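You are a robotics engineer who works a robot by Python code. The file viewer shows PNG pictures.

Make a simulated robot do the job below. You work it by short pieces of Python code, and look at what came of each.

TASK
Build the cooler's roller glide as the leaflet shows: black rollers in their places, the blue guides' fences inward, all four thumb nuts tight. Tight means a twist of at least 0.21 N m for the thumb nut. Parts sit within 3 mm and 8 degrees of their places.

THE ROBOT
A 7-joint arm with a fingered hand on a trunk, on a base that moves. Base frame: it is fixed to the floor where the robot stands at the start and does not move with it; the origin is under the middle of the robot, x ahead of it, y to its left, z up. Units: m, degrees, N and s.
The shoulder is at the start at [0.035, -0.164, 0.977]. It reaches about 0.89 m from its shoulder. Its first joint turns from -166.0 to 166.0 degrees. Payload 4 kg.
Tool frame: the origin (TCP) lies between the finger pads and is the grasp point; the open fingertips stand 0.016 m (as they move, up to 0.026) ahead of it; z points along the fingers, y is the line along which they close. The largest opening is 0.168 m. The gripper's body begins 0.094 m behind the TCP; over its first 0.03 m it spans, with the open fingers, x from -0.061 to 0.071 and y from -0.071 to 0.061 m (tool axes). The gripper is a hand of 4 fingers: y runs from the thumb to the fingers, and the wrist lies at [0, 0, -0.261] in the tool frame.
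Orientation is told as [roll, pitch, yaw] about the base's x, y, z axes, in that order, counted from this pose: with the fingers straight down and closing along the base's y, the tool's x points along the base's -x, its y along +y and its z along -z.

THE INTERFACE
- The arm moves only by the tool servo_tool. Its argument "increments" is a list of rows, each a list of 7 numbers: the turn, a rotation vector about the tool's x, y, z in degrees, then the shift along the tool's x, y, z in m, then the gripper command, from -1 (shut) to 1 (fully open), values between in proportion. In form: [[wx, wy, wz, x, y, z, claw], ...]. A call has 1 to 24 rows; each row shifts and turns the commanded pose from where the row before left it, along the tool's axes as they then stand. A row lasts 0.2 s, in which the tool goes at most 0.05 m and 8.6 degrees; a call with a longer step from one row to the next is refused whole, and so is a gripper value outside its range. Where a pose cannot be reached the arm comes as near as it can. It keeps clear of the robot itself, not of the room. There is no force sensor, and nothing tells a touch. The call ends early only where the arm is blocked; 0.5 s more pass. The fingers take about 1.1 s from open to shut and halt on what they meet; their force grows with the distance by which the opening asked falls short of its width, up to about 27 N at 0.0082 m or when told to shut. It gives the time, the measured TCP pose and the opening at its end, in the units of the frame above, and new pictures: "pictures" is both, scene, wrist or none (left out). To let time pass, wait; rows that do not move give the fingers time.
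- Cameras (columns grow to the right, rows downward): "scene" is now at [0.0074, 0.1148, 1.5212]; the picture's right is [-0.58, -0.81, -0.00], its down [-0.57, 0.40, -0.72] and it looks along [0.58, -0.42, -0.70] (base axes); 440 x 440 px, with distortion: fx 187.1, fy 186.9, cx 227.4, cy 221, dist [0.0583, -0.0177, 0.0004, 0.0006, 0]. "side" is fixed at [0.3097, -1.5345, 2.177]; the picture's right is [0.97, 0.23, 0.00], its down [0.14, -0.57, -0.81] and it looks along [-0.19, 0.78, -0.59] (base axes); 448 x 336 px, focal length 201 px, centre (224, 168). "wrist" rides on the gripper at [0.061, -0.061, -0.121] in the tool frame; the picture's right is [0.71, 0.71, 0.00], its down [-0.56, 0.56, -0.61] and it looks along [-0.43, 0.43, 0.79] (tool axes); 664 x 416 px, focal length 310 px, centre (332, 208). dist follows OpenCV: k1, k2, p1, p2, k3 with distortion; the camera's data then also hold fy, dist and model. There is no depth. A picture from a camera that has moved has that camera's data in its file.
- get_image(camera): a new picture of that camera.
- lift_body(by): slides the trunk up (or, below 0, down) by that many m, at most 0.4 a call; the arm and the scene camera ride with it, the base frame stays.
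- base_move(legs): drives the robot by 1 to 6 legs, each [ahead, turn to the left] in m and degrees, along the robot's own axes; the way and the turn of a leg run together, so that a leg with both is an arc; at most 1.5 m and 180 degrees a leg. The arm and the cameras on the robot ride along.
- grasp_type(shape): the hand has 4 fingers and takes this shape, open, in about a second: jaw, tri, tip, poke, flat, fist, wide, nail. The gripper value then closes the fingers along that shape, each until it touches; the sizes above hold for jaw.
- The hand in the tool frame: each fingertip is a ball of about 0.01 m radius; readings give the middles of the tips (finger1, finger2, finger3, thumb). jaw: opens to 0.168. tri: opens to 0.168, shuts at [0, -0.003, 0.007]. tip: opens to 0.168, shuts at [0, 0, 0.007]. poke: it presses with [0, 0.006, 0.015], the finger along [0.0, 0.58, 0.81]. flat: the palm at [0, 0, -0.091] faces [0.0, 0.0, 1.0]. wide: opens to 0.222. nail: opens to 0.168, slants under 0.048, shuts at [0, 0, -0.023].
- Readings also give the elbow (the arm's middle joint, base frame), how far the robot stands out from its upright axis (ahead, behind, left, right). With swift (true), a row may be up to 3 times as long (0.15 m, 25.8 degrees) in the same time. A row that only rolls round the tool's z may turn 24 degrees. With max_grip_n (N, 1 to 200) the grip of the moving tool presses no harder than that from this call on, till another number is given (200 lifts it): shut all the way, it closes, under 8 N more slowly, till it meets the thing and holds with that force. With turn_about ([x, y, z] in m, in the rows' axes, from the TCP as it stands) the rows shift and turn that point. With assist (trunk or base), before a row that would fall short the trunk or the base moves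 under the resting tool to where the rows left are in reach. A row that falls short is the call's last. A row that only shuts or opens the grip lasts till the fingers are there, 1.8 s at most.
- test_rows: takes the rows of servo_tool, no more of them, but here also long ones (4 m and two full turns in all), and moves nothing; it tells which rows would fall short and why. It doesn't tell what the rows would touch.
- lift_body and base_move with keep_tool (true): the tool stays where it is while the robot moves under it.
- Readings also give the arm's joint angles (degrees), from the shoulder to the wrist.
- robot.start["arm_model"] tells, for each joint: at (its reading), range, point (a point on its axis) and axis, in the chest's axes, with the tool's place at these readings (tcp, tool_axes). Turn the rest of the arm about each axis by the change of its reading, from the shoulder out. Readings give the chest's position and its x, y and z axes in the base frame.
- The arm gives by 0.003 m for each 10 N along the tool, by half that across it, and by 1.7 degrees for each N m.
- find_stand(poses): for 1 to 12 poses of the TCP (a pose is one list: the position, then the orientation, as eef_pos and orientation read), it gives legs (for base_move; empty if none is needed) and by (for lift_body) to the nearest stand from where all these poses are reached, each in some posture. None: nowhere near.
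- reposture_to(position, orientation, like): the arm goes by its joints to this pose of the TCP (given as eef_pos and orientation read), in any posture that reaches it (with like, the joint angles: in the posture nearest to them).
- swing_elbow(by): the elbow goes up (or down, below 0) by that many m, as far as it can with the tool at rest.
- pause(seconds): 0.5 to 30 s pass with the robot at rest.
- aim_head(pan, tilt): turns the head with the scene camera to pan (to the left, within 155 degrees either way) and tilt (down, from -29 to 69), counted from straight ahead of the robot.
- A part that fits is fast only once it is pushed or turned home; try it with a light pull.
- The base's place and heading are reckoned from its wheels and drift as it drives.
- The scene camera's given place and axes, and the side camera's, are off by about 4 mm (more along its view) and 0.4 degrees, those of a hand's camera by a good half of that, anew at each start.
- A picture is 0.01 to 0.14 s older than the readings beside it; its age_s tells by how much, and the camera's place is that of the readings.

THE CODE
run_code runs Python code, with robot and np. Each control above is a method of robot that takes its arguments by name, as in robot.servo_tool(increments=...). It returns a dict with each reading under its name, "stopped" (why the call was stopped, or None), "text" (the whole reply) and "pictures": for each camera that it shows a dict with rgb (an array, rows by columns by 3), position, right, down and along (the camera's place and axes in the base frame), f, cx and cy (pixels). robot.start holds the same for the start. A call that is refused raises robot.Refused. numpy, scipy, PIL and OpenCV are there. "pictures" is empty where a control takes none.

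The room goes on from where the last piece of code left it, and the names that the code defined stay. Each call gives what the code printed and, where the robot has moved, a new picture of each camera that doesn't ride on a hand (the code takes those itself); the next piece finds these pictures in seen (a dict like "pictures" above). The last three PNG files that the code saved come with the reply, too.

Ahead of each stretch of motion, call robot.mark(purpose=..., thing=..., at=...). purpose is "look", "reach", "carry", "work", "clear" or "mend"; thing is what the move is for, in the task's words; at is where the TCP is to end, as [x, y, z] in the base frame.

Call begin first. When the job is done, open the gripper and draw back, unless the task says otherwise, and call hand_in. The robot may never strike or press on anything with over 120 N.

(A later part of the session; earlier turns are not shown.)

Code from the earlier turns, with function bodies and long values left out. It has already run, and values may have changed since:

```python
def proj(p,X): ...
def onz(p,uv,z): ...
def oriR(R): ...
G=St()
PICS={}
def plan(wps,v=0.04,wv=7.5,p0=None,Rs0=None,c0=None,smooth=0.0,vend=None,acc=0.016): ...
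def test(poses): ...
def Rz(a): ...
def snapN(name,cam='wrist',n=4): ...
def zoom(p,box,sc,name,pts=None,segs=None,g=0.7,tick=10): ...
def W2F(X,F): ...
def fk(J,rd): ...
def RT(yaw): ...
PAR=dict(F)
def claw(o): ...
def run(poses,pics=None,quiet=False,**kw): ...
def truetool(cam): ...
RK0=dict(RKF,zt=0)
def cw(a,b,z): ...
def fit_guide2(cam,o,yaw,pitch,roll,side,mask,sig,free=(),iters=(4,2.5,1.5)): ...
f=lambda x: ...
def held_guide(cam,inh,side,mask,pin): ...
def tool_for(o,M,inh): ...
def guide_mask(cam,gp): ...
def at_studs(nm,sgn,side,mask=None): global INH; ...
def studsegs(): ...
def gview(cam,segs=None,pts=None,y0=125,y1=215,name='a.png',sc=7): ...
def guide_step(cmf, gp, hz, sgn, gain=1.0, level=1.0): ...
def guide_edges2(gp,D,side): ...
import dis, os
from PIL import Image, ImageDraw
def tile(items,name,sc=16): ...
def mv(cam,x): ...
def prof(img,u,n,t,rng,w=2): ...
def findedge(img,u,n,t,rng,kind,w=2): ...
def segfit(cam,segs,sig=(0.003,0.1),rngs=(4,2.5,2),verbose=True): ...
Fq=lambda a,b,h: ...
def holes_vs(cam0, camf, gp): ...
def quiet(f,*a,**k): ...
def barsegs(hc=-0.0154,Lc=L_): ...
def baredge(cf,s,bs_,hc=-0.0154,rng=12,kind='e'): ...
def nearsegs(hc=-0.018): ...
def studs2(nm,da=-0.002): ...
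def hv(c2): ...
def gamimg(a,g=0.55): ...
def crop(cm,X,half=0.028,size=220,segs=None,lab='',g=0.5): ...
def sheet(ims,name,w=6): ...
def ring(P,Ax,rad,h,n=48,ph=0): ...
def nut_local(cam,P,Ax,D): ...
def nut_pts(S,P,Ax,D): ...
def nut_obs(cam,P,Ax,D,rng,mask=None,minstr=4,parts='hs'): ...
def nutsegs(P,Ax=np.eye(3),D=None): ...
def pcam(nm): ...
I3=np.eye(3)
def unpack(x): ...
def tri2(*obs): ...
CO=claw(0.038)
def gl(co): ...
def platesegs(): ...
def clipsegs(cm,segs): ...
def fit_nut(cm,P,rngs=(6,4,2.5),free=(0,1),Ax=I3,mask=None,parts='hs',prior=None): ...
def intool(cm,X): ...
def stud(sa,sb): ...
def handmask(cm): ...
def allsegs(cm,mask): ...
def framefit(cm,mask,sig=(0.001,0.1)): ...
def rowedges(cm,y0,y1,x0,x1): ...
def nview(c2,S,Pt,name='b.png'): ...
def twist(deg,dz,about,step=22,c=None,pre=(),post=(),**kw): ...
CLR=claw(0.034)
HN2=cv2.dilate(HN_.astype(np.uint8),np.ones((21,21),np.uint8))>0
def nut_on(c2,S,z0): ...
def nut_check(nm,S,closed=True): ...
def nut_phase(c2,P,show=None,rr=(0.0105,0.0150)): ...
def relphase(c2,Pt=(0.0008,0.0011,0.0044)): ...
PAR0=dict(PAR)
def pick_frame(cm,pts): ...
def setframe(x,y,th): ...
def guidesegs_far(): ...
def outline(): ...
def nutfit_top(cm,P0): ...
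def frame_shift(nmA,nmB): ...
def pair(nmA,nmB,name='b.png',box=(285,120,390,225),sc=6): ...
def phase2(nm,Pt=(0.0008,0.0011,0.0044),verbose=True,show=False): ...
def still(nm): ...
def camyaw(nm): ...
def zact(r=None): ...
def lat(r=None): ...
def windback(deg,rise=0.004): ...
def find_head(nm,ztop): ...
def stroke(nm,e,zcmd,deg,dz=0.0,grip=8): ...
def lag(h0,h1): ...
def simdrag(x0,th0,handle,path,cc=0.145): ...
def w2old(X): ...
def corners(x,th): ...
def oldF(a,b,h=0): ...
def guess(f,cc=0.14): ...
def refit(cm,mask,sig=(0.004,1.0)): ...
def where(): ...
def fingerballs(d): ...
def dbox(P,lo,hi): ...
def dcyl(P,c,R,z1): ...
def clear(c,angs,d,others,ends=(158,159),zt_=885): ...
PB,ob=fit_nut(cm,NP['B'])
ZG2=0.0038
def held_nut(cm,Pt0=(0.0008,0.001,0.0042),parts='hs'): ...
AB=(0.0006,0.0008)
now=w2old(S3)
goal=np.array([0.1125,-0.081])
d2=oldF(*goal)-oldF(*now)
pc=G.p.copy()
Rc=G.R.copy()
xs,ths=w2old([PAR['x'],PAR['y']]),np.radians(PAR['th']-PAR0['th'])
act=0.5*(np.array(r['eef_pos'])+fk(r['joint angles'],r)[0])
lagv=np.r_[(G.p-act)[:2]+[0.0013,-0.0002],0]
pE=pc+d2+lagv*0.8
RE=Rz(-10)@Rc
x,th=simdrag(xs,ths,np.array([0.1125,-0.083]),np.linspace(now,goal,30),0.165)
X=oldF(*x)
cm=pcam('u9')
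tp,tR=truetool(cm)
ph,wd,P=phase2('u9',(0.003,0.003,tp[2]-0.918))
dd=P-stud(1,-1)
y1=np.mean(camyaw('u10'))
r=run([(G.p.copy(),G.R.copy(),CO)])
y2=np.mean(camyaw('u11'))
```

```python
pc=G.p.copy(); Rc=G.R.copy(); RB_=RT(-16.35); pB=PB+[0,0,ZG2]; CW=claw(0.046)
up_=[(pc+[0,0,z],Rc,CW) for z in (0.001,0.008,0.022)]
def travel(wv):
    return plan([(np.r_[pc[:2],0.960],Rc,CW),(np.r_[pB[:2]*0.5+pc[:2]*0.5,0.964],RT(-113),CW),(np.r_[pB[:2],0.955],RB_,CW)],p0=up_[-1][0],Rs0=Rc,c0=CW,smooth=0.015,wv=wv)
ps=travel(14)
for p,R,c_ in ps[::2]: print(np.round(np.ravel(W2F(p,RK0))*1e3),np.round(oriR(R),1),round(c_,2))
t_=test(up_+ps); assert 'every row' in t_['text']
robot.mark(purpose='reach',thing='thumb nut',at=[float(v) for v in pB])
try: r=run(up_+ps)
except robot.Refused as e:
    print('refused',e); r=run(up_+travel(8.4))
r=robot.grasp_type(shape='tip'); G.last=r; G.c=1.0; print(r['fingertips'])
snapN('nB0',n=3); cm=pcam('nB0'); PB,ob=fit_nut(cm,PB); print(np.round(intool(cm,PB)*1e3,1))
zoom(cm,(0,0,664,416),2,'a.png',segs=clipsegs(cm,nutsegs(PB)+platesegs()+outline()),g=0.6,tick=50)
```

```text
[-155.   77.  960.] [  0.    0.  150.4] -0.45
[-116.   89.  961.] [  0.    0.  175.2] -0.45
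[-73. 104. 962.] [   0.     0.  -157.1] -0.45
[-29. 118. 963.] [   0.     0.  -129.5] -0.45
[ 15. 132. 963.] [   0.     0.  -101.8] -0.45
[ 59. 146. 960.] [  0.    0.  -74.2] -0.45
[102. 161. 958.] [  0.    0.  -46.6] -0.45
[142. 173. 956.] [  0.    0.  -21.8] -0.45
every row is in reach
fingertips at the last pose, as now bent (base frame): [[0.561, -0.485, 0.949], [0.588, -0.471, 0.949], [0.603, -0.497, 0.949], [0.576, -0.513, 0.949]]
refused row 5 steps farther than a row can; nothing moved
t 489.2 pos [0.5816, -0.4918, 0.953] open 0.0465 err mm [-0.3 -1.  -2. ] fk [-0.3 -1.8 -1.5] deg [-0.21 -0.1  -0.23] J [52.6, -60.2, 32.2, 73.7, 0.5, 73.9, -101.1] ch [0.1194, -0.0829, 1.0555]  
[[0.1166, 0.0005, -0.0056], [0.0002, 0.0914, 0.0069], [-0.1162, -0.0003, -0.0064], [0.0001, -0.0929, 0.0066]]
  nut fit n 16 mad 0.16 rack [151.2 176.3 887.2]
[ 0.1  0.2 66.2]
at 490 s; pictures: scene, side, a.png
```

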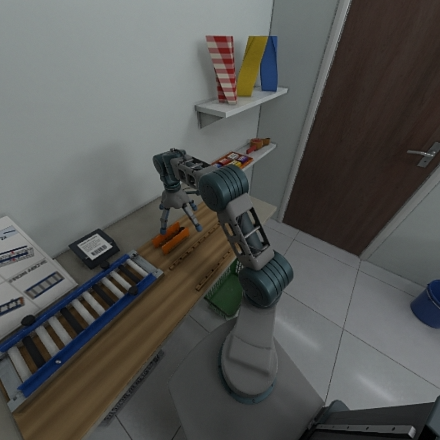

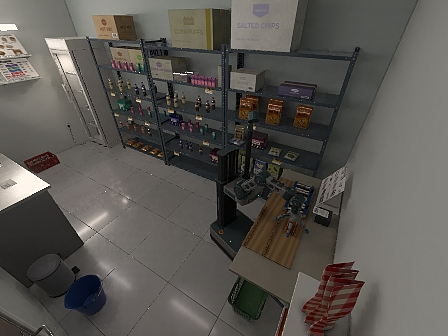

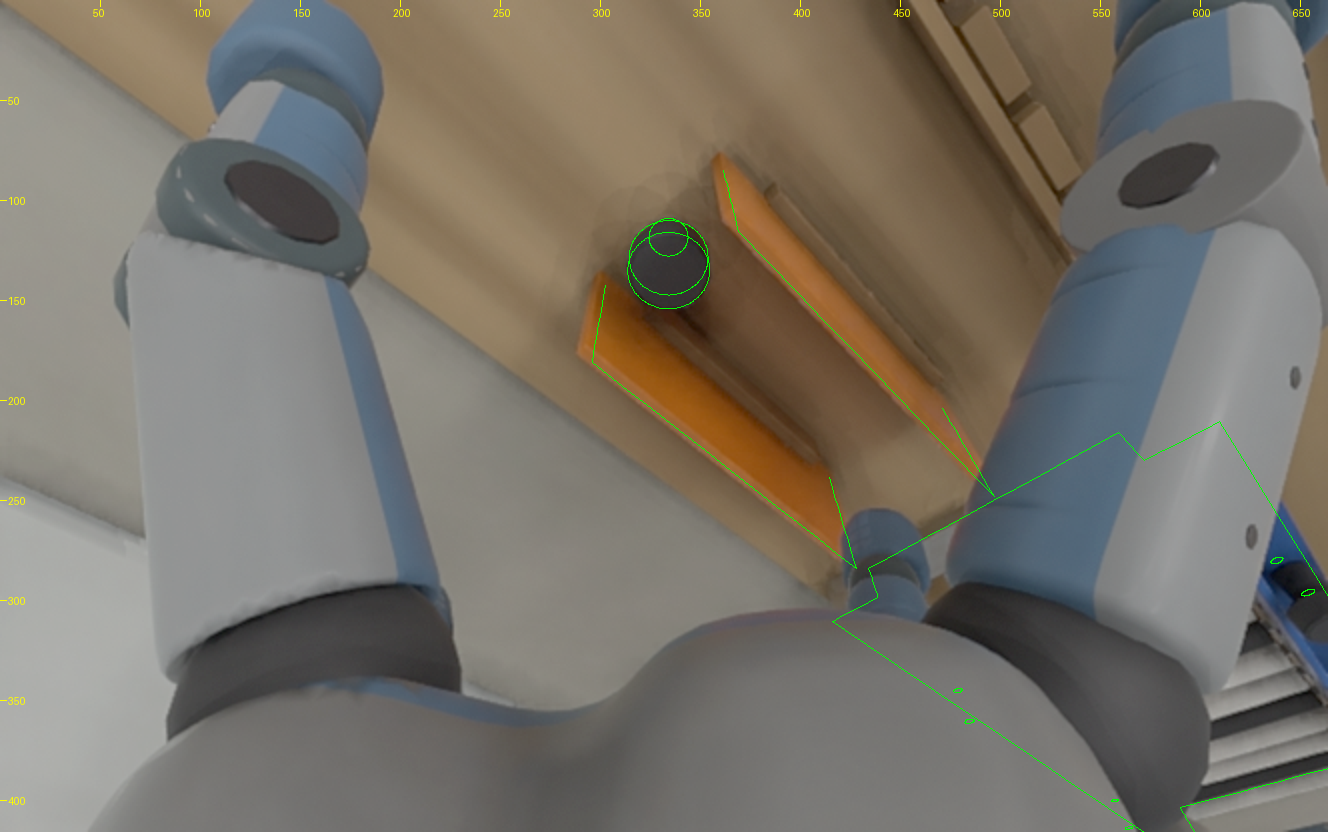

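```python
e=intool(cm,PB)-np.array([0.0008,0.0008,ZG2]); pg=G.p+G.R@e; pc=G.p.copy()
zs=(0.058,0.050,0.042,0.034,0.026,0.019,0.013,0.009,0.007)
r=run([(np.r_[pg[:2],pg[2]+z],RB_,max(CO,1-0.45*(i+1))) for i,z in enumerate(zs)])
snapN('nB1',n=3); cm=pcam('nB1'); PB,ob=fit_nut(cm,PB); print(np.round(intool(cm,PB)*1e3,1),r['fingertips'])
zoom(cm,(0,0,664,416),2,'a.png',segs=clipsegs(cm,nutsegs(PB)+platesegs()),g=0.6,tick=50)
```

```text
t 492.5 pos [0.5821, -0.4919, 0.8968] open 0.0406 err mm [-0.3 -0.3 -2.8] fk [-0.2 -1.1 -1.8] deg [-0.16 -0.14 -0.13] J [56.2, -64.3, 37.7, 76.1, 0.2, 66.0, -100.4] ch [0.1194, -0.0825, 1.0558]  
  nut fit n 17 mad 0.12 rack [151.1 176.  887.2]
[ 0.7  0.3 10.3] [[0.1238, -0.0002, -0.0116], [-0.0008, 0.0276, 0.0059], [-0.1226, 0.0007, -0.0131], [0.0009, -0.0272, 0.0062]]
at 492 s; pictures: scene, side, a.png
```

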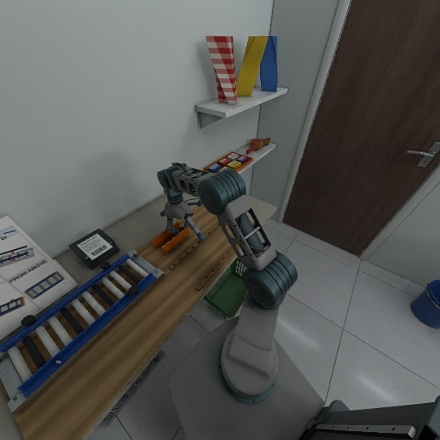

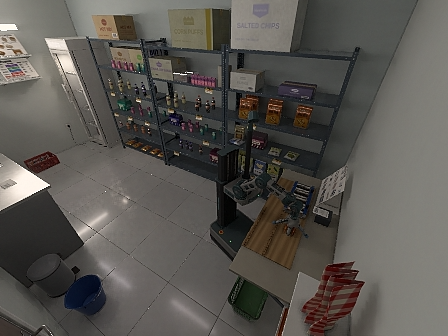

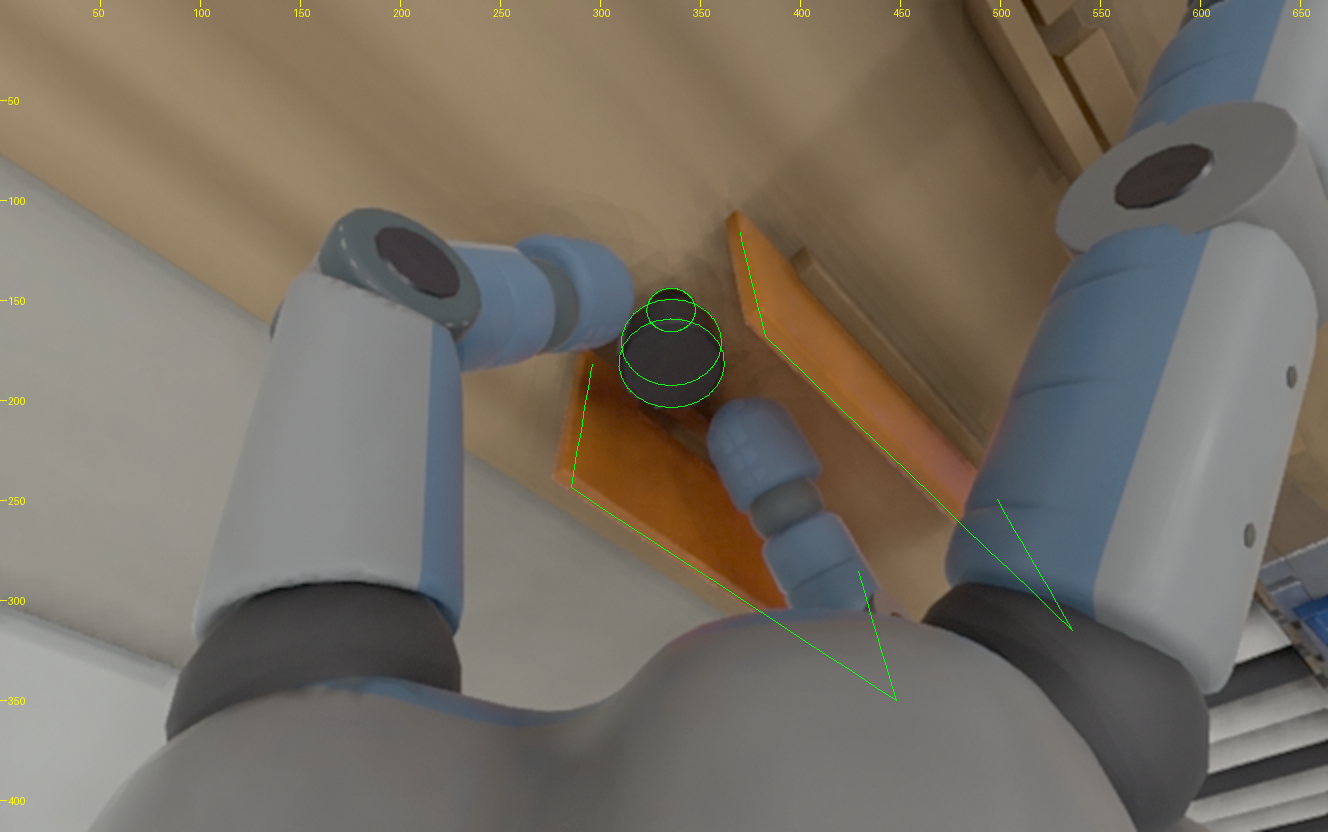

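```python
e=intool(cm,PB)-np.array([0.0008,0.0007,ZG2+0.0002]); pg=G.p+G.R@e
r=run([(G.p+(pg-G.p)*0.6,RB_,CO),(pg,RB_,CO),(pg,RB_,CO),(pg,RB_,-1)],max_grip_n=7)
S4=stud(-1,-1)
robot.mark(purpose='carry',thing='thumb nut',at=[float(v) for v in S4+[0,0,0.025]])
r=run([(pg+[0,0,z],RB_,-1) for z in (0.004,0.012,0.024,0.036)])
snapN('nB2',n=3); cm=pcam('nB2'); print(r['fingertips']); Tn,Bn=held_nut(cm); pair('nC4','nB2')
```

```text
t 494.3 pos [0.5814, -0.4939, 0.8916] open 0.0243 err mm [-1.  -1.9 -1.7] fk [ 0.2 -0.8 -2.6] deg [-0.12 -0.05 -0.02] J [56.2, -64.3, 38.4, 76.4, 0.2, 65.1, -100.5] ch [0.1195, -0.0825, 1.0558]  
t 495.7 pos [0.582, -0.494, 0.9278] open 0.0219 err mm [-0.4 -2.  -1.5] fk [-1.4 -1.9 -1.6] deg [-0.13 -0.03 -0.13] J [54.8, -62.5, 34.9, 74.6, 0.3, 70.4, -100.9] ch [0.1195, -0.0825, 1.0558]  
[[0.1, 0.0, 0.0037], [0.0001, 0.0211, 0.0077], [-0.098, 0.0, 0.005], [0.0001, -0.02, 0.0074]]
  held nut top [1.45 0.81 3.82] bottom [ 1.42  1.28 32.82] tilt [-0.9 -0.1] n 24
at 496 s; pictures: scene, side, b.png
```

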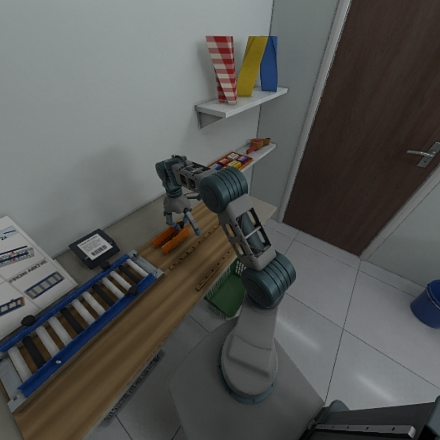

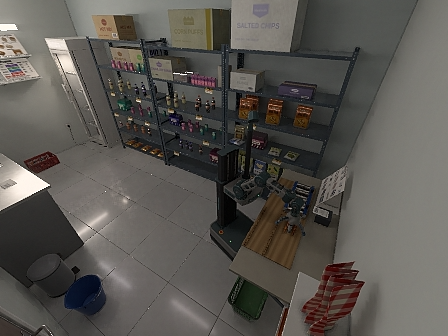

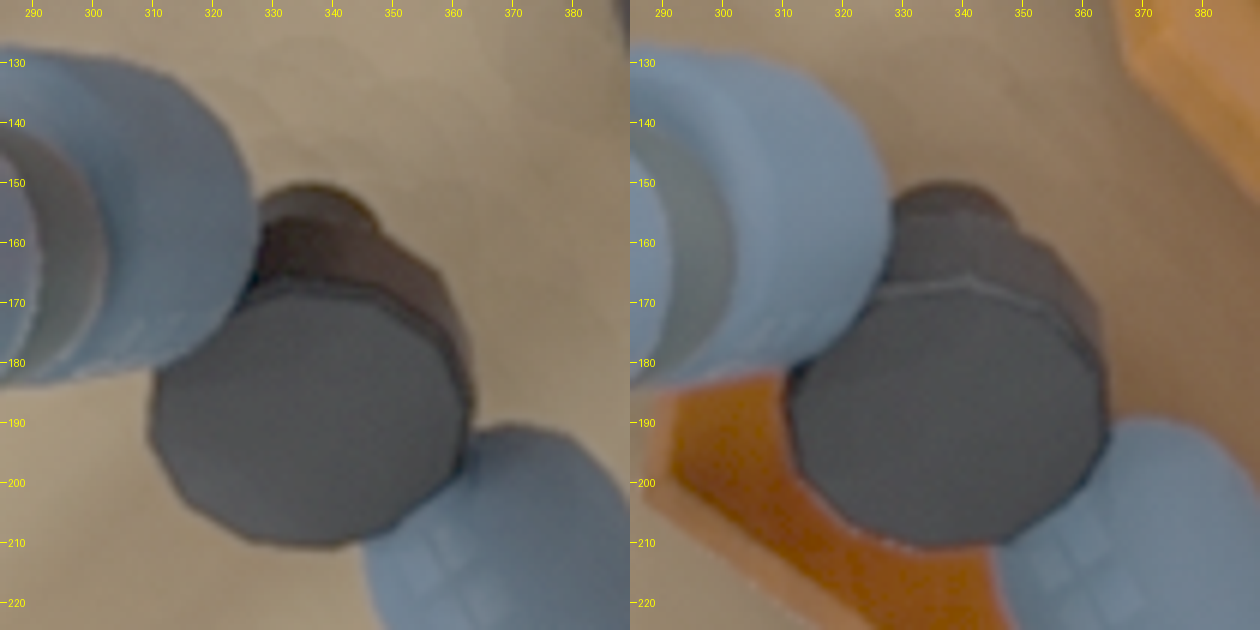

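```python
import inspect
print(G.p, oriR(G.R), G.c, G.last['joint angles'] if 'joint angles' in G.last else G.last.keys())
print(list(PICS.keys())[-40:])
print(stud(-1,-1), stud(1,-1))
```

```text
[ 0.5824 -0.492   0.9293] [  0.     0.   -16.35] -1 [54.8, -62.5, 34.9, 74.6, 0.3, 70.4, -100.9]
['t5a', 't5b', 't6a', 't6b', 't7a', 't7b', 'd1', 'd2', 't8', 't9', 'nC0', 'nC1', 'nC2', 'nC3', 'nC4', 'u1', 'u2', 'u3', 'u4', 'u5', 'u2b', 'u3a', 'u3b', 'u4a', 'u4b', 'u5a', 'u5b', 'u6a', 'u6b', 'u7a', 'u7b', 'd3', 'd4', 'u8', 'u9', 'u10', 'u11', 'nB0', 'nB1', 'nB2']
[0.6349 0.0469 0.9032] [ 0.5742 -0.1698  0.9032]
at 496 s; pictures: none, as the robot has not moved
```

```python
S4=stud(-1,-1); Tn=np.array([1.45,0.8,3.8])*1e-3; Bn=np.array([1.4,1.3,32.8])*1e-3
yw=104.0; RS=RT(yw)
pS=S4+[0,0,0.0328+0.016]-RS@np.array([Bn[0],Bn[1],0])
wps=[(G.p+[0,0,0.03],G.R,-1),(np.array([0.590,-0.42,0.972]),RT(-16.35+15),-1),(np.array([0.612,-0.19,0.975]),RT(50),-1),(pS+[0,0,0.018],RS,-1),(pS,RS,-1)]
ps=plan(wps,v=0.04,wv=8.2,smooth=0.6)
print(len(ps)); 
for p_,R_,c_ in ps: print(np.round(p_,3),round(oriR(R_)[2],1))
t_=test(ps)
```

```text
18
[ 0.582 -0.491  0.944] -16.2
[ 0.584 -0.476  0.961] -13.0
[ 0.588 -0.439  0.969] -5.3
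[ 0.592 -0.402  0.972] 2.7
[ 0.595 -0.366  0.973] 10.6
[ 0.599 -0.331  0.973] 18.6
[ 0.602 -0.295  0.974] 26.6
[ 0.605 -0.259  0.974] 34.6
[ 0.609 -0.223  0.975] 42.5
[ 0.612 -0.188  0.975] 50.5
[ 0.616 -0.152  0.974] 58.5
[ 0.619 -0.117  0.973] 66.5
[ 0.623 -0.082  0.973] 74.4
[ 0.626 -0.047  0.972] 82.4
[ 0.63  -0.012  0.971] 90.4
[0.633 0.024 0.971] 98.4
[0.635 0.044 0.963] 103.0
[0.636 0.049 0.952] 104.0
every row is in reach
fingertips at the last pose, as now bent (base frame): [[0.661, -0.049, 0.946], [0.616, 0.043, 0.943], [0.613, 0.143, 0.945], [0.656, 0.053, 0.943]]
at 496 s; pictures: scene, side
```

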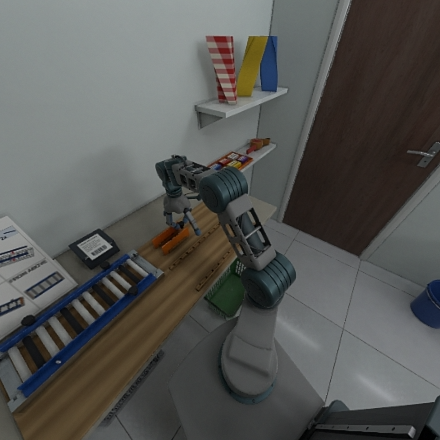

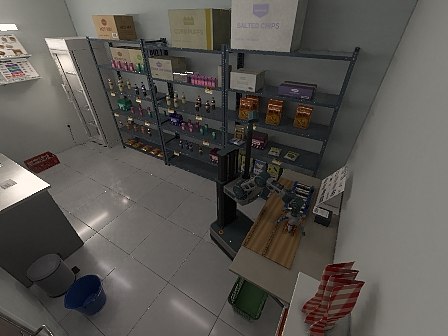

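```python
robot.mark(purpose='carry',thing='thumb nut',at=[float(x) for x in S4+[0,0,0.02]])
run(ps,max_grip_n=7)
snapN('nB3'); cm=pcam('nB3'); Tn,Bn=held_nut(cm,Tn)
nview(cm,S4,Tn)
zoom(cm,(0,0,664,416),2,'a.png',segs=clipsegs(cm,outline()),g=0.6,tick=100)
tp,tR=truetool(cm); print('nut bottom - stud tip mm',np.round((tp+tR@Bn-S4)*1e3,2))
```

```text
t 499.7 pos [0.6383, 0.0477, 0.9501] open 0.0218 err mm [ 2.5 -0.9 -1.9] fk [ 1.6 -0.7 -2.3] deg [-0.15 -0.12 -0.17] J [13.6, -87.5, 33.2, 72.1, 0.7, 74.7, -155.4] ch [0.1201, -0.0823, 1.0516]  
  held nut top [1.38 0.54 3.66] bottom [ 1.4   1.24 32.65] tilt [-1.4  0. ] n 24
nut bottom - stud tip mm [ 1.54 -0.61 14.13]
at 500 s; pictures: scene, side, b.png, a.png
```

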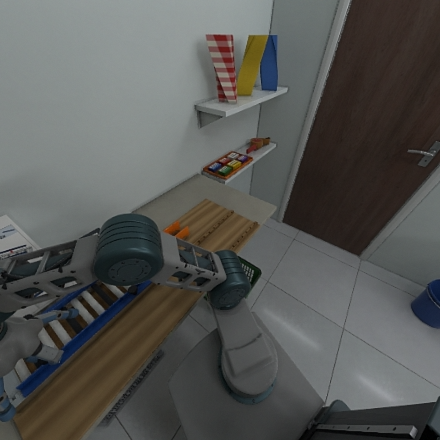

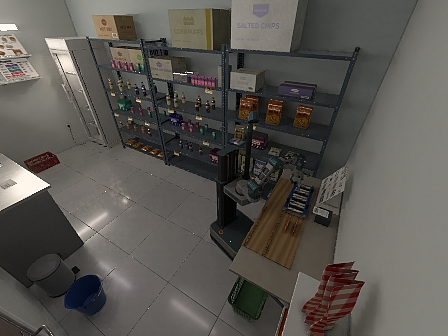

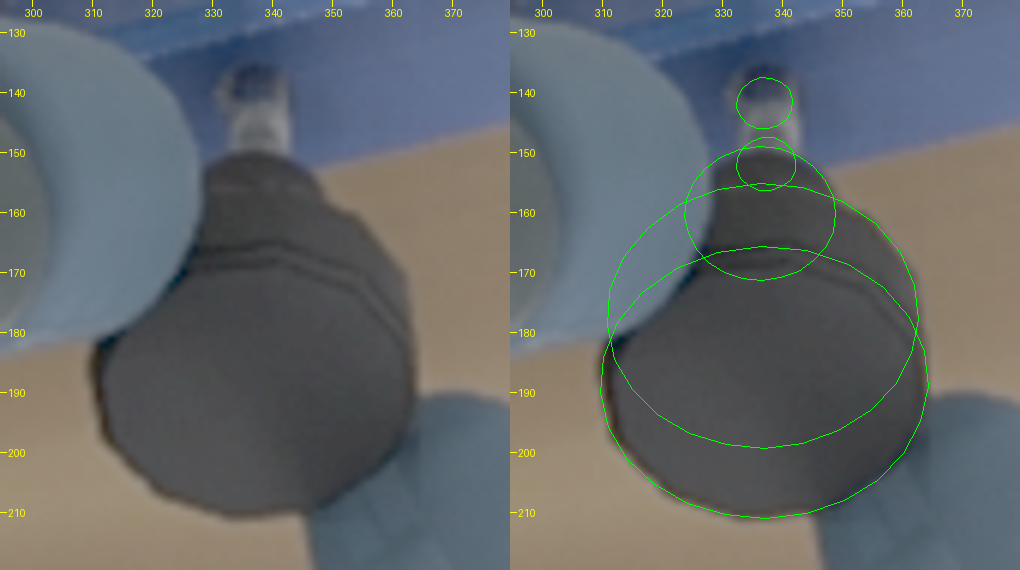

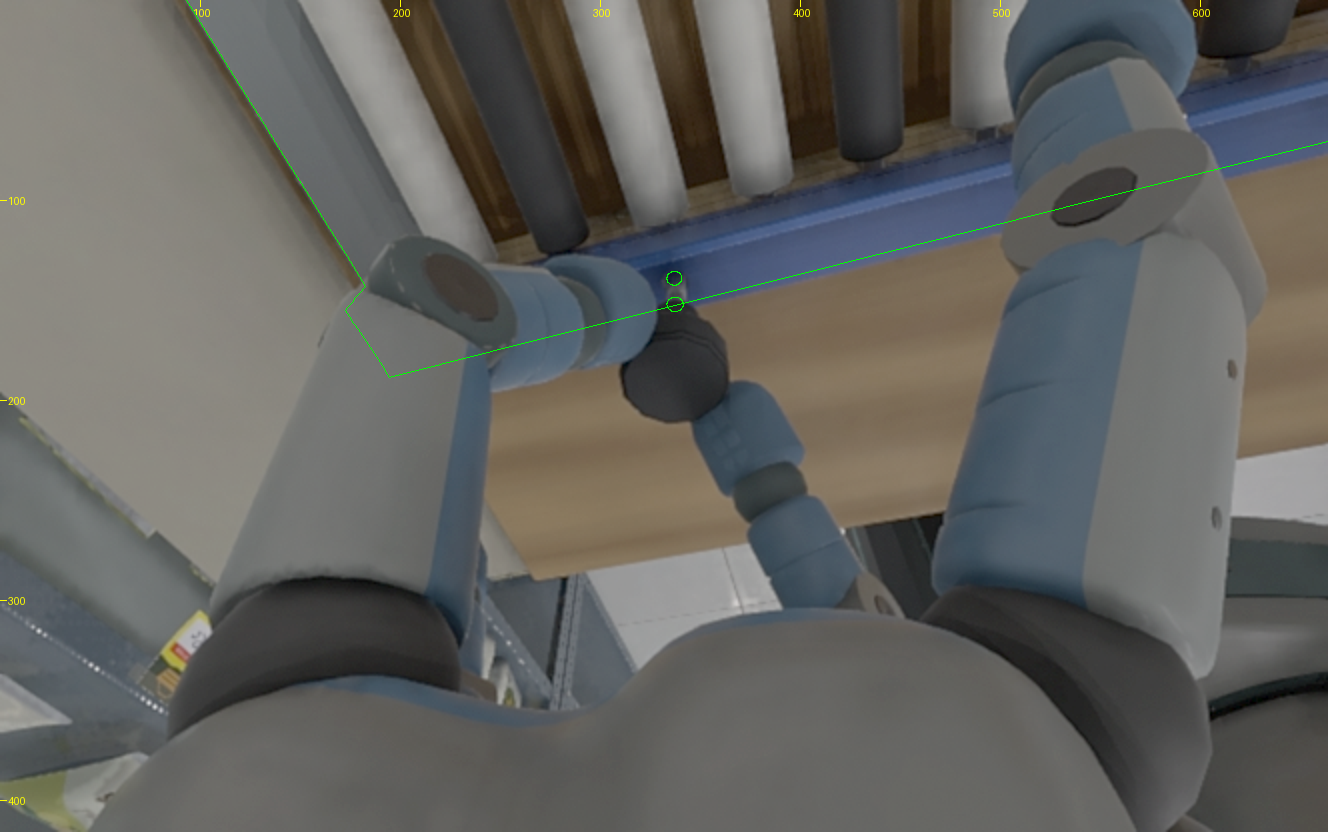

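```python
zoom(cm,(320,128,356,164),16,'t1.png',g=0.5,tick=5); A_=np.array(Image.open('t1.png'))
zoom(cm,(320,128,356,164),16,'t1.png',g=0.5,tick=5,segs=[np.r_[q,q[:1]] for q in (ring(S4,I3,0.003,0,16),ring(S4,I3,0.003,-0.0138,16))]); B_=np.array(Image.open('t1.png')); os.remove('t1.png')
Image.fromarray(np.concatenate([A_,B_],1)).save('a.png')
print(proj(cm,np.array([S4,S4-[0,0,0.0138]])))
c3=pcam('nC2'); 
nview(c3,stud(1,-1),Tn,'b.png')
```

```text
[[337.3198 151.9613]
 [337.0376 141.8291]]
at 500 s; pictures: a.png, b.png
```

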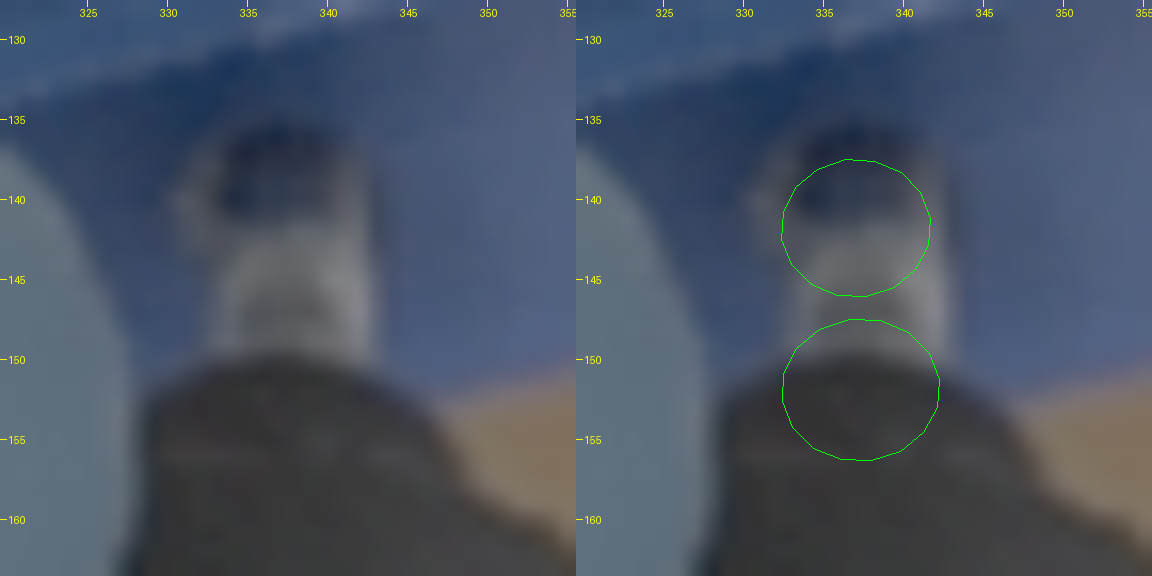

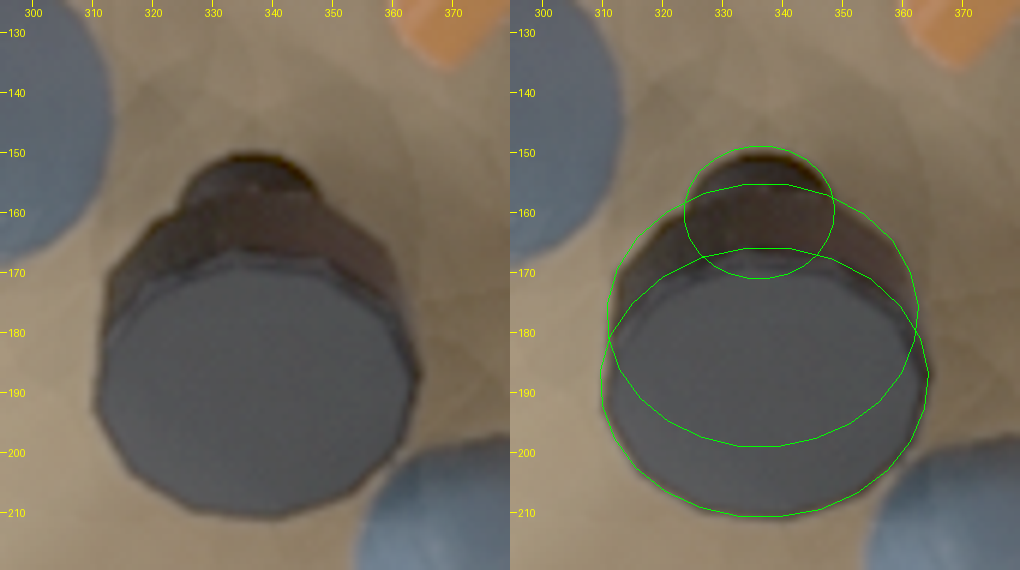

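```python
S4b=np.ravel(onz(cm,(338.1,150.2),S4[2])); print('stud seen - model',np.round((S4b-S4)*1e3,2))
tp,tR=truetool(cm); d=S4b-(tp+tR@Bn); print('to go',np.round(d*1e3,2))
tgt=G.p+np.array([d[0],d[1],d[2]+0.004])
run(plan([(tgt,G.R,-1)],v=0.006,acc=0.006),max_grip_n=7)
snapN('nB4'); cm=pcam('nB4'); Tn,Bn=held_nut(cm,Tn)
tp,tR=truetool(cm); print('nut bottom - stud tip mm',np.round((tp+tR@Bn-S4b)*1e3,2))
zoom(cm,(320,132,356,168),16,'t1.png',g=0.5,tick=5); A_=np.array(Image.open('t1.png'))
zoom(cm,(320,132,356,168),16,'t1.png',g=0.5,tick=5,segs=[np.r_[q,q[:1]] for q in (ring(S4b,I3,0.003,0,16),ring(S4b,I3,0.003,-0.0138,16))]); B_=np.array(Image.open('t1.png')); os.remove('t1.png')
Image.fromarray(np.concatenate([A_,B_],1)).save('a.png')
print(proj(cm,np.array([S4b,S4b-[0,0,0.0138]])))
```

```text
stud seen - model [ 0.77 -1.    0.  ]
to go [ -0.77  -0.39 -14.13]
t 500.3 pos [0.6358, 0.0476, 0.9392] open 0.0218 err mm [ 0.8 -0.6 -2.7] fk [ 2.  -1.2 -4.1] deg [-0.08 -0.17 -0.27] J [16.2, -90.1, 35.2, 71.1, 0.6, 73.6, -155.2] ch [0.1205, -0.0826, 1.051]  
  held nut top [1.37 0.56 3.59] bottom [ 1.41  1.27 32.58] tilt [-1.4  0.1] n 23
nut bottom - stud tip mm [-0.01 -0.28  2.6 ]
[[336.7694 159.143 ]
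 [336.5231 148.0403]]
at 500 s; pictures: scene, side, a.png
```

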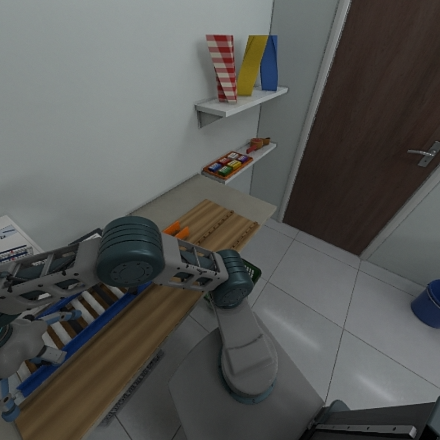

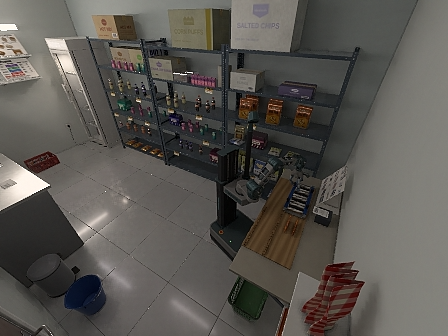

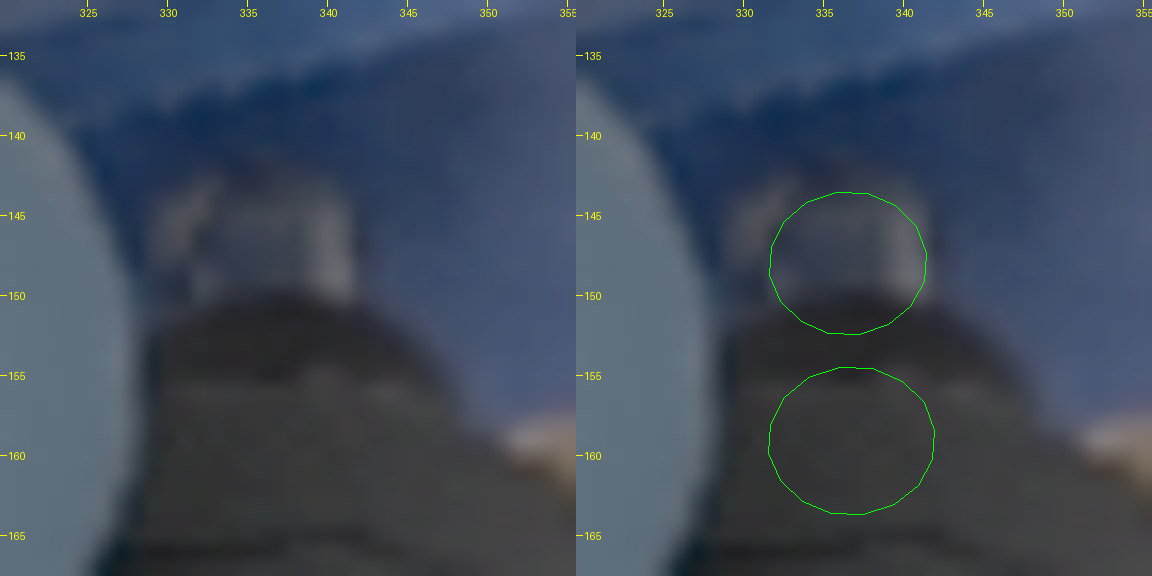

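```python
ims=[]
for nm in ['nC3','nC4','u1','u2','u3','nB4']:
    c_=pcam(nm); tp,tR=truetool(c_); print(nm,np.round(tp,4),round(oriR(tR)[2],1),PICS[nm]['rd']['eef_pos'])
    zoom(c_,(320,132,356,168),10,'t1.png',g=0.5,tick=5); ims.append(np.array(Image.open('t1.png')))
os.remove('t1.png')
Image.fromarray(np.concatenate([np.concatenate(ims[:3],1),np.concatenate(ims[3:],1)],0)).save('a.png')
zoom(cm,(0,0,664,416),2,'b.png',segs=clipsegs(cm,outline()),g=0.6,tick=100)
```

```text
nC3 [ 0.5562 -0.5329  0.8915] -111.5 [0.5572, -0.5328, 0.8924]
nC4 [ 0.5567 -0.5332  0.913 ] -111.5 [0.5556, -0.5333, 0.9124]
u1 [ 0.6112 -0.2018  0.951 ] 75.7 [0.6112, -0.2015, 0.9523]
u2 [ 0.6113 -0.2001  0.9408] 75.7 [0.6111, -0.1997, 0.9413]
u3 [ 0.6122 -0.1991  0.9334] 75.7 [0.6124, -0.1989, 0.9336]
nB4 [0.6364 0.0473 0.9384] 103.7 [0.6358, 0.0476, 0.9392]
at 500 s; pictures: a.png, b.png
```

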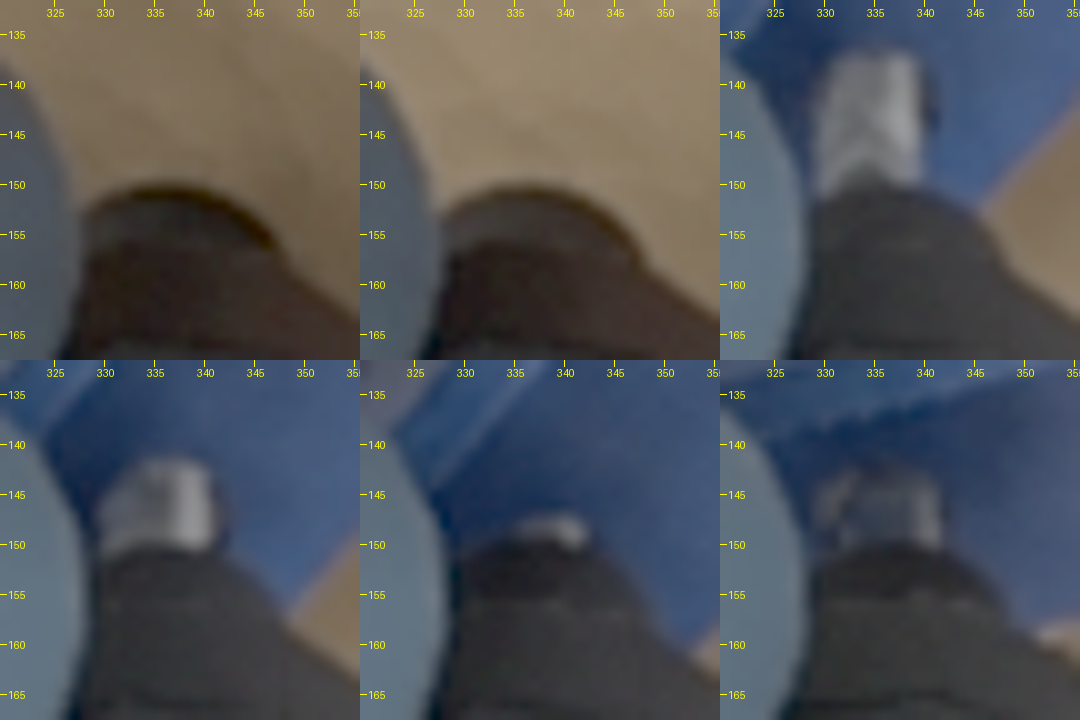

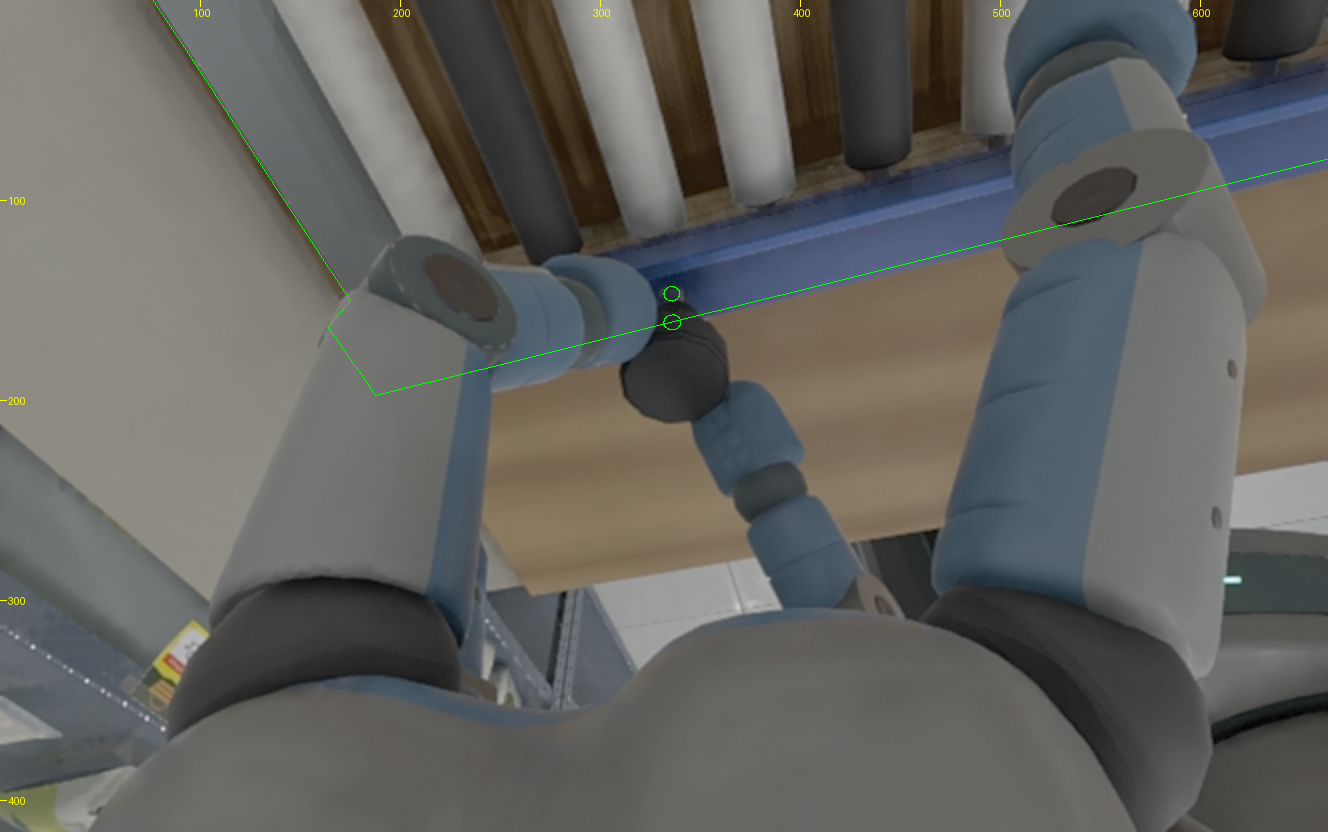

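```python
tgt=G.p+np.array([0.0003,0.0,-0.008])
run(plan([(tgt,G.R,-1)],v=0.003,acc=0.003),max_grip_n=7)
snapN('nB5'); cm=pcam('nB5'); Tn2,Bn2=held_nut(cm,Tn)
tp,tR=truetool(cm); print(G.p,'nut bottom - stud tip mm',np.round((tp+tR@Bn2-S4b)*1e3,2))
nview(cm,S4b,Tn2)
```

```text
t 501.1 pos [0.6361, 0.0492, 0.9316] open 0.0218 err mm [ 0.8  1.  -2.3] fk [ 0.9  0.2 -3.5] deg [-0.15 -0.1  -0.27] J [16.3, -90.4, 35.8, 71.6, 0.6, 72.6, -155.0] ch [0.1205, -0.0826, 1.051]  
  held nut top [1.3  0.55 3.51] bottom [ 1.9   0.95 32.5 ] tilt [-0.8  1.2] n 23
[0.6353 0.0482 0.9339] nut bottom - stud tip mm [-0.15  0.81 -4.75]
at 501 s; pictures: scene, side, b.png
```

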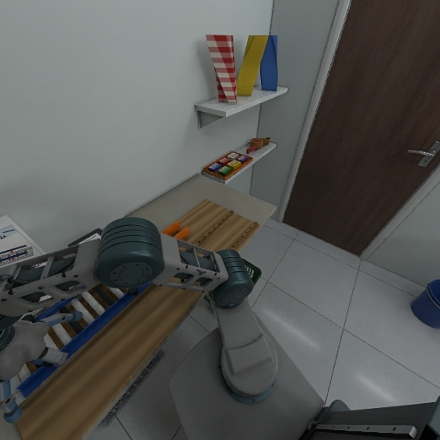

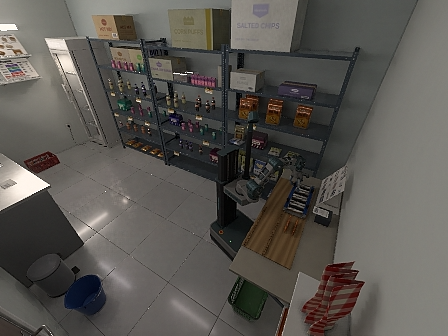

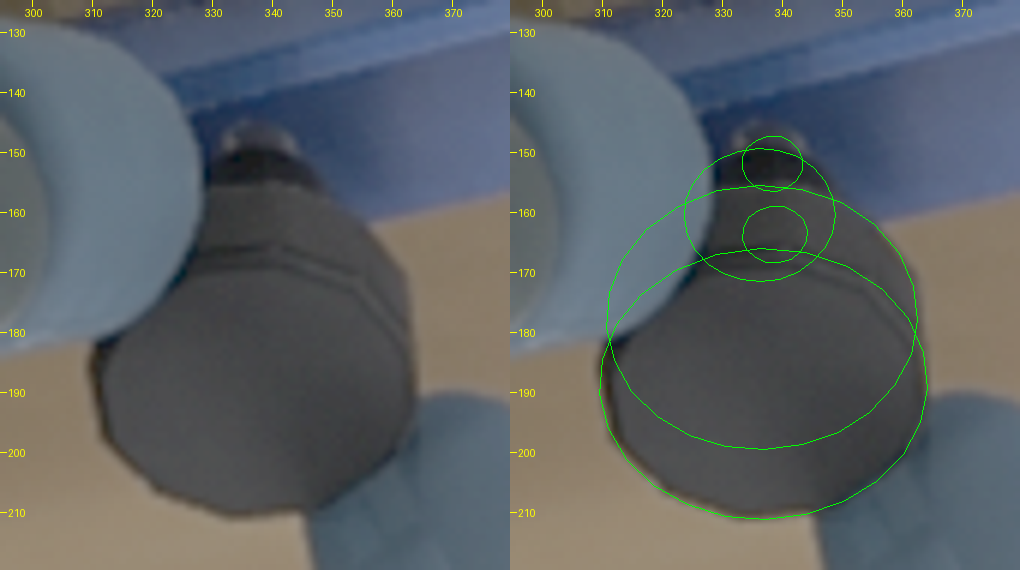

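```python
robot.mark(purpose='work',thing='thumb nut',at=[float(S4b[0]),float(S4b[1]),0.926])
r=twist(320,0.0008,AB,step=22,pre=[[0,0,0,0,0,0.0032,-1],[0,0,0,0,0,0.0031,-1]],max_grip_n=7)
snapN('v1'); cm=pcam('v1'); Tn2,Bn2=held_nut(cm,Tn); tp,tR=truetool(cm)
print(G.p,'z',zact(),'nut top',np.round(tp+tR@Tn2,4),r['fingertips'])
phase2('v1',Tn2)
still('v1'); nview(cm,S4b,Tn2)
```

```text
t 505.1 pos [0.6361, 0.0473, 0.9266] open 0.0215 err mm [ 1.4 -1.1 -0.2] fk [ 1.3 -0.6 -2.5] deg [-0.03 -0.04  0.22] J [6.8, -80.4, 29.6, 82.9, 0.1, 67.5, 164.5] ch [0.12, -0.0829, 1.051]  
  held nut top [0.04 2.04 2.74] bottom [ 4.52  0.74 31.36] tilt [2.6 8.9] n 21
[0.6347 0.0484 0.9268] z 0.9254151053262666 nut top [0.6343 0.0464 0.9226] [[0.0991, 0.0003, 0.0039], [0.0001, 0.0211, 0.0077], [-0.0972, 0.0002, 0.0046], [0.0005, -0.0184, 0.0075]]
  v1 corner rel hand 21.3 world 1.1  n 45 rms 0.71  centre [1.13 1.44 2.74] yaw 144.2
at 505 s; pictures: scene, side, a.png, b.png
```

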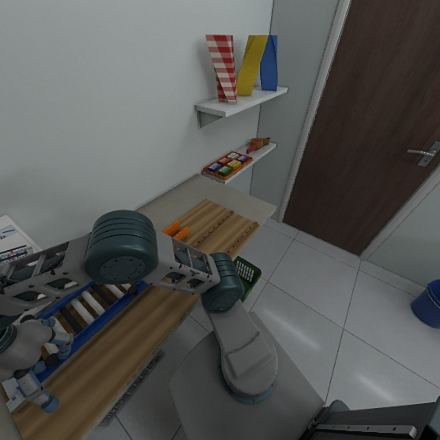

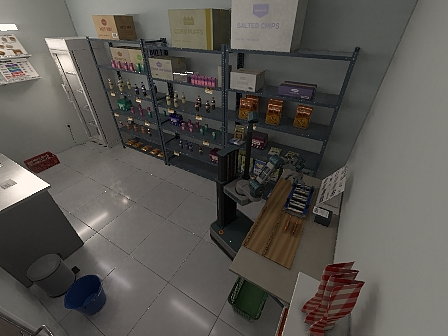

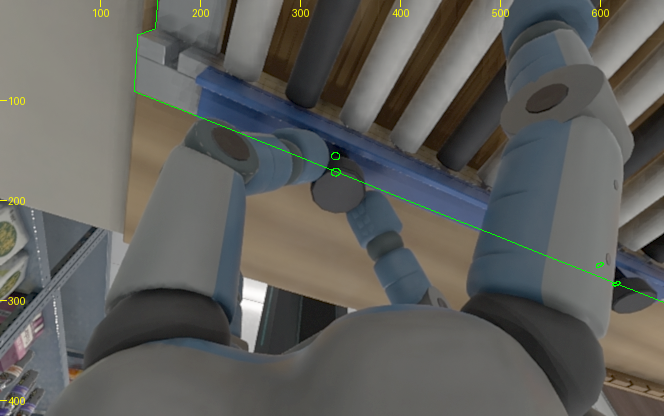

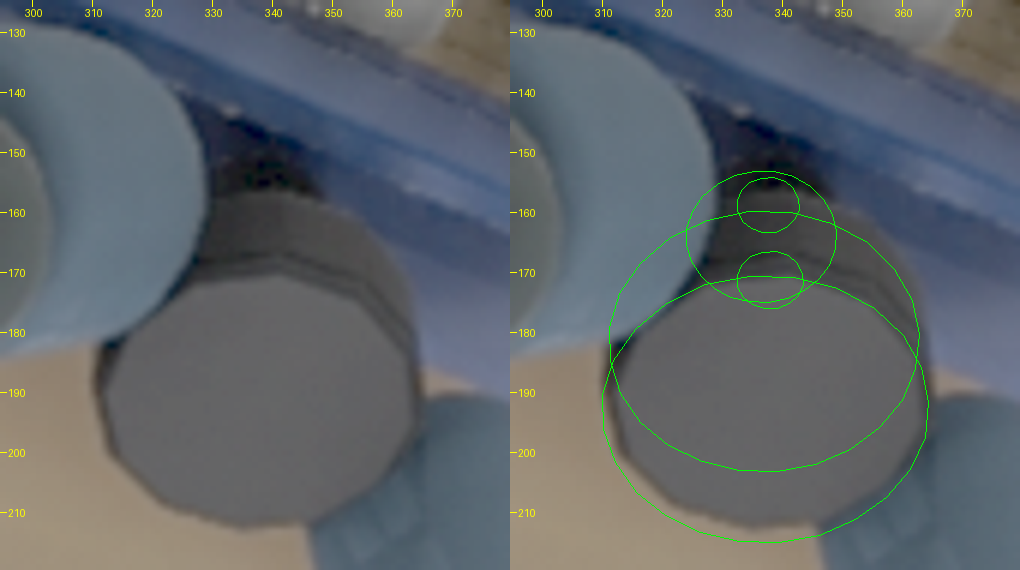

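```python
run([(G.p,G.R,CO),(G.p+[0,0,0.010],G.R,CO)],quiet=True)
r=robot.grasp_type(shape='jaw'); G.last=r; G.c=1.0
r=twist(-326,0,AB,step=24,c=CLR,post=[[0,0,0,0,0,0.004,CLR]])
e,ph,wd=find_head('v2a',0.9224); print(G.p,e*1e3,zact()); still('v2a')
```

```text
t 511.1 pos [0.6376, 0.0472, 0.9305] open 0.034 err mm [ 2.4 -1.  -2.3] fk [ 1.8 -1.  -3.9] deg [ 0.06 -0.07  0.  ] J [9.5, -83.0, 30.8, 79.6, 0.0, 69.5, -161.3] ch [0.1203, -0.082, 1.0491]  
  v2a corner rel hand 27.5 world 3.0  n 54 rms 0.66  centre [0.36 1.7  7.07] yaw 110.0
[0.6352 0.0482 0.9328] [0.358  1.7047 7.0747] 0.9297022887550992
at 511 s; pictures: scene, side, a.png
```

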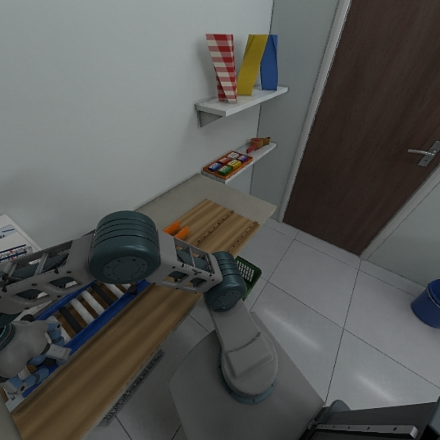

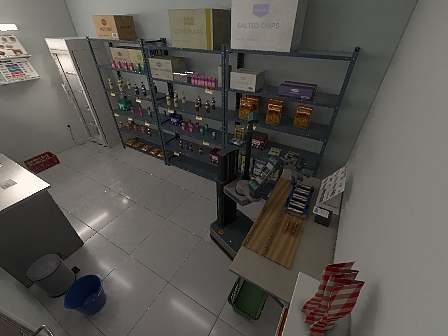

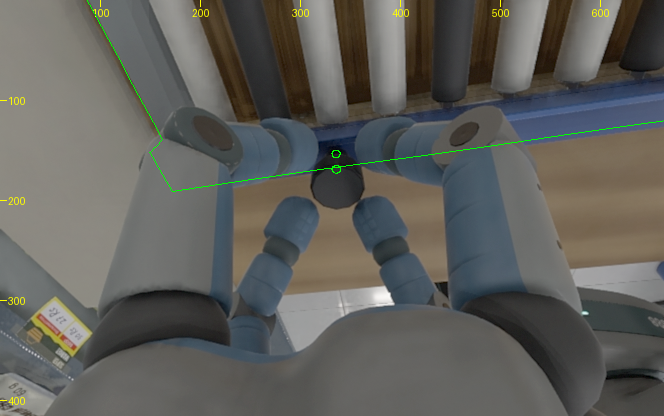

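```python
ztop=0.9224
ph,wd=stroke('v2b',e,0.9273,327); ztop-=0.0009
windback(327,0.0045); e,ph,wd=find_head('v3a',ztop); print(e*1e3,zact())
ph,wd=stroke('v3b',e,0.9270,327); ztop-=0.0009
still('v3b')
```

```text
t 516.1 pos [0.6347, 0.0476, 0.9229] open 0.0227 err mm [ 0.7 -0.8 -4.4] fk [ 1.2 -1.7 -3.1] deg [ 0.05  0.08 -0.42] J [6.3, -79.7, 29.4, 83.9, -0.2, 66.7, 166.2] ch [0.1194, -0.0834, 1.0547]  
  v2b corner rel hand 29.6 world 7.6  n 42 rms 0.68  centre [-0.62  2.85  4.4 ] yaw 142.6
  z 0.9235 lat 1.6 [[0.0214, -0.0002, 0.0071], [0.0, 0.0218, 0.0069], [-0.02, 0.0002, 0.006], [-0.0002, -0.0191, 0.0067]]
t 519.7 pos [0.6354, 0.048, 0.9293] open 0.0343 err mm [ 0.9 -0.2 -2.5] fk [ 1.8 -0.7 -2.8] deg [-0.12  0.03  0.12] J [11.8, -85.6, 32.9, 77.3, 0.2, 69.9, -161.3] ch [0.1202, -0.0827, 1.0542]  
  v3a corner rel hand 2.5 world 8.3  n 54 rms 0.68  centre [1.01 1.64 7.7 ] yaw 110.1
[1.0079 1.6362 7.6977] 0.9291433207618346
t 524.3 pos [0.6347, 0.0464, 0.9245] open 0.025 err mm [ 1.2 -1.6 -2.5] fk [ 1.6 -0.3 -4.3] deg [ 0.    0.02 -0.11] J [6.1, -79.6, 29.0, 84.3, 0.0, 66.7, 165.8] ch [0.1201, -0.0819, 1.052]  
  v3b corner rel hand 5.2 world 13.5  n 43 rms 0.95  centre [-0.74  1.37  4.4 ] yaw 142.8
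  z 0.9236 lat 1.7 [[0.0219, -0.0001, 0.0071], [-0.0004, 0.0196, 0.0063], [-0.0205, -0.0003, 0.0055], [0.0, -0.0211, 0.006]]
at 524 s; pictures: scene, side, a.png
```

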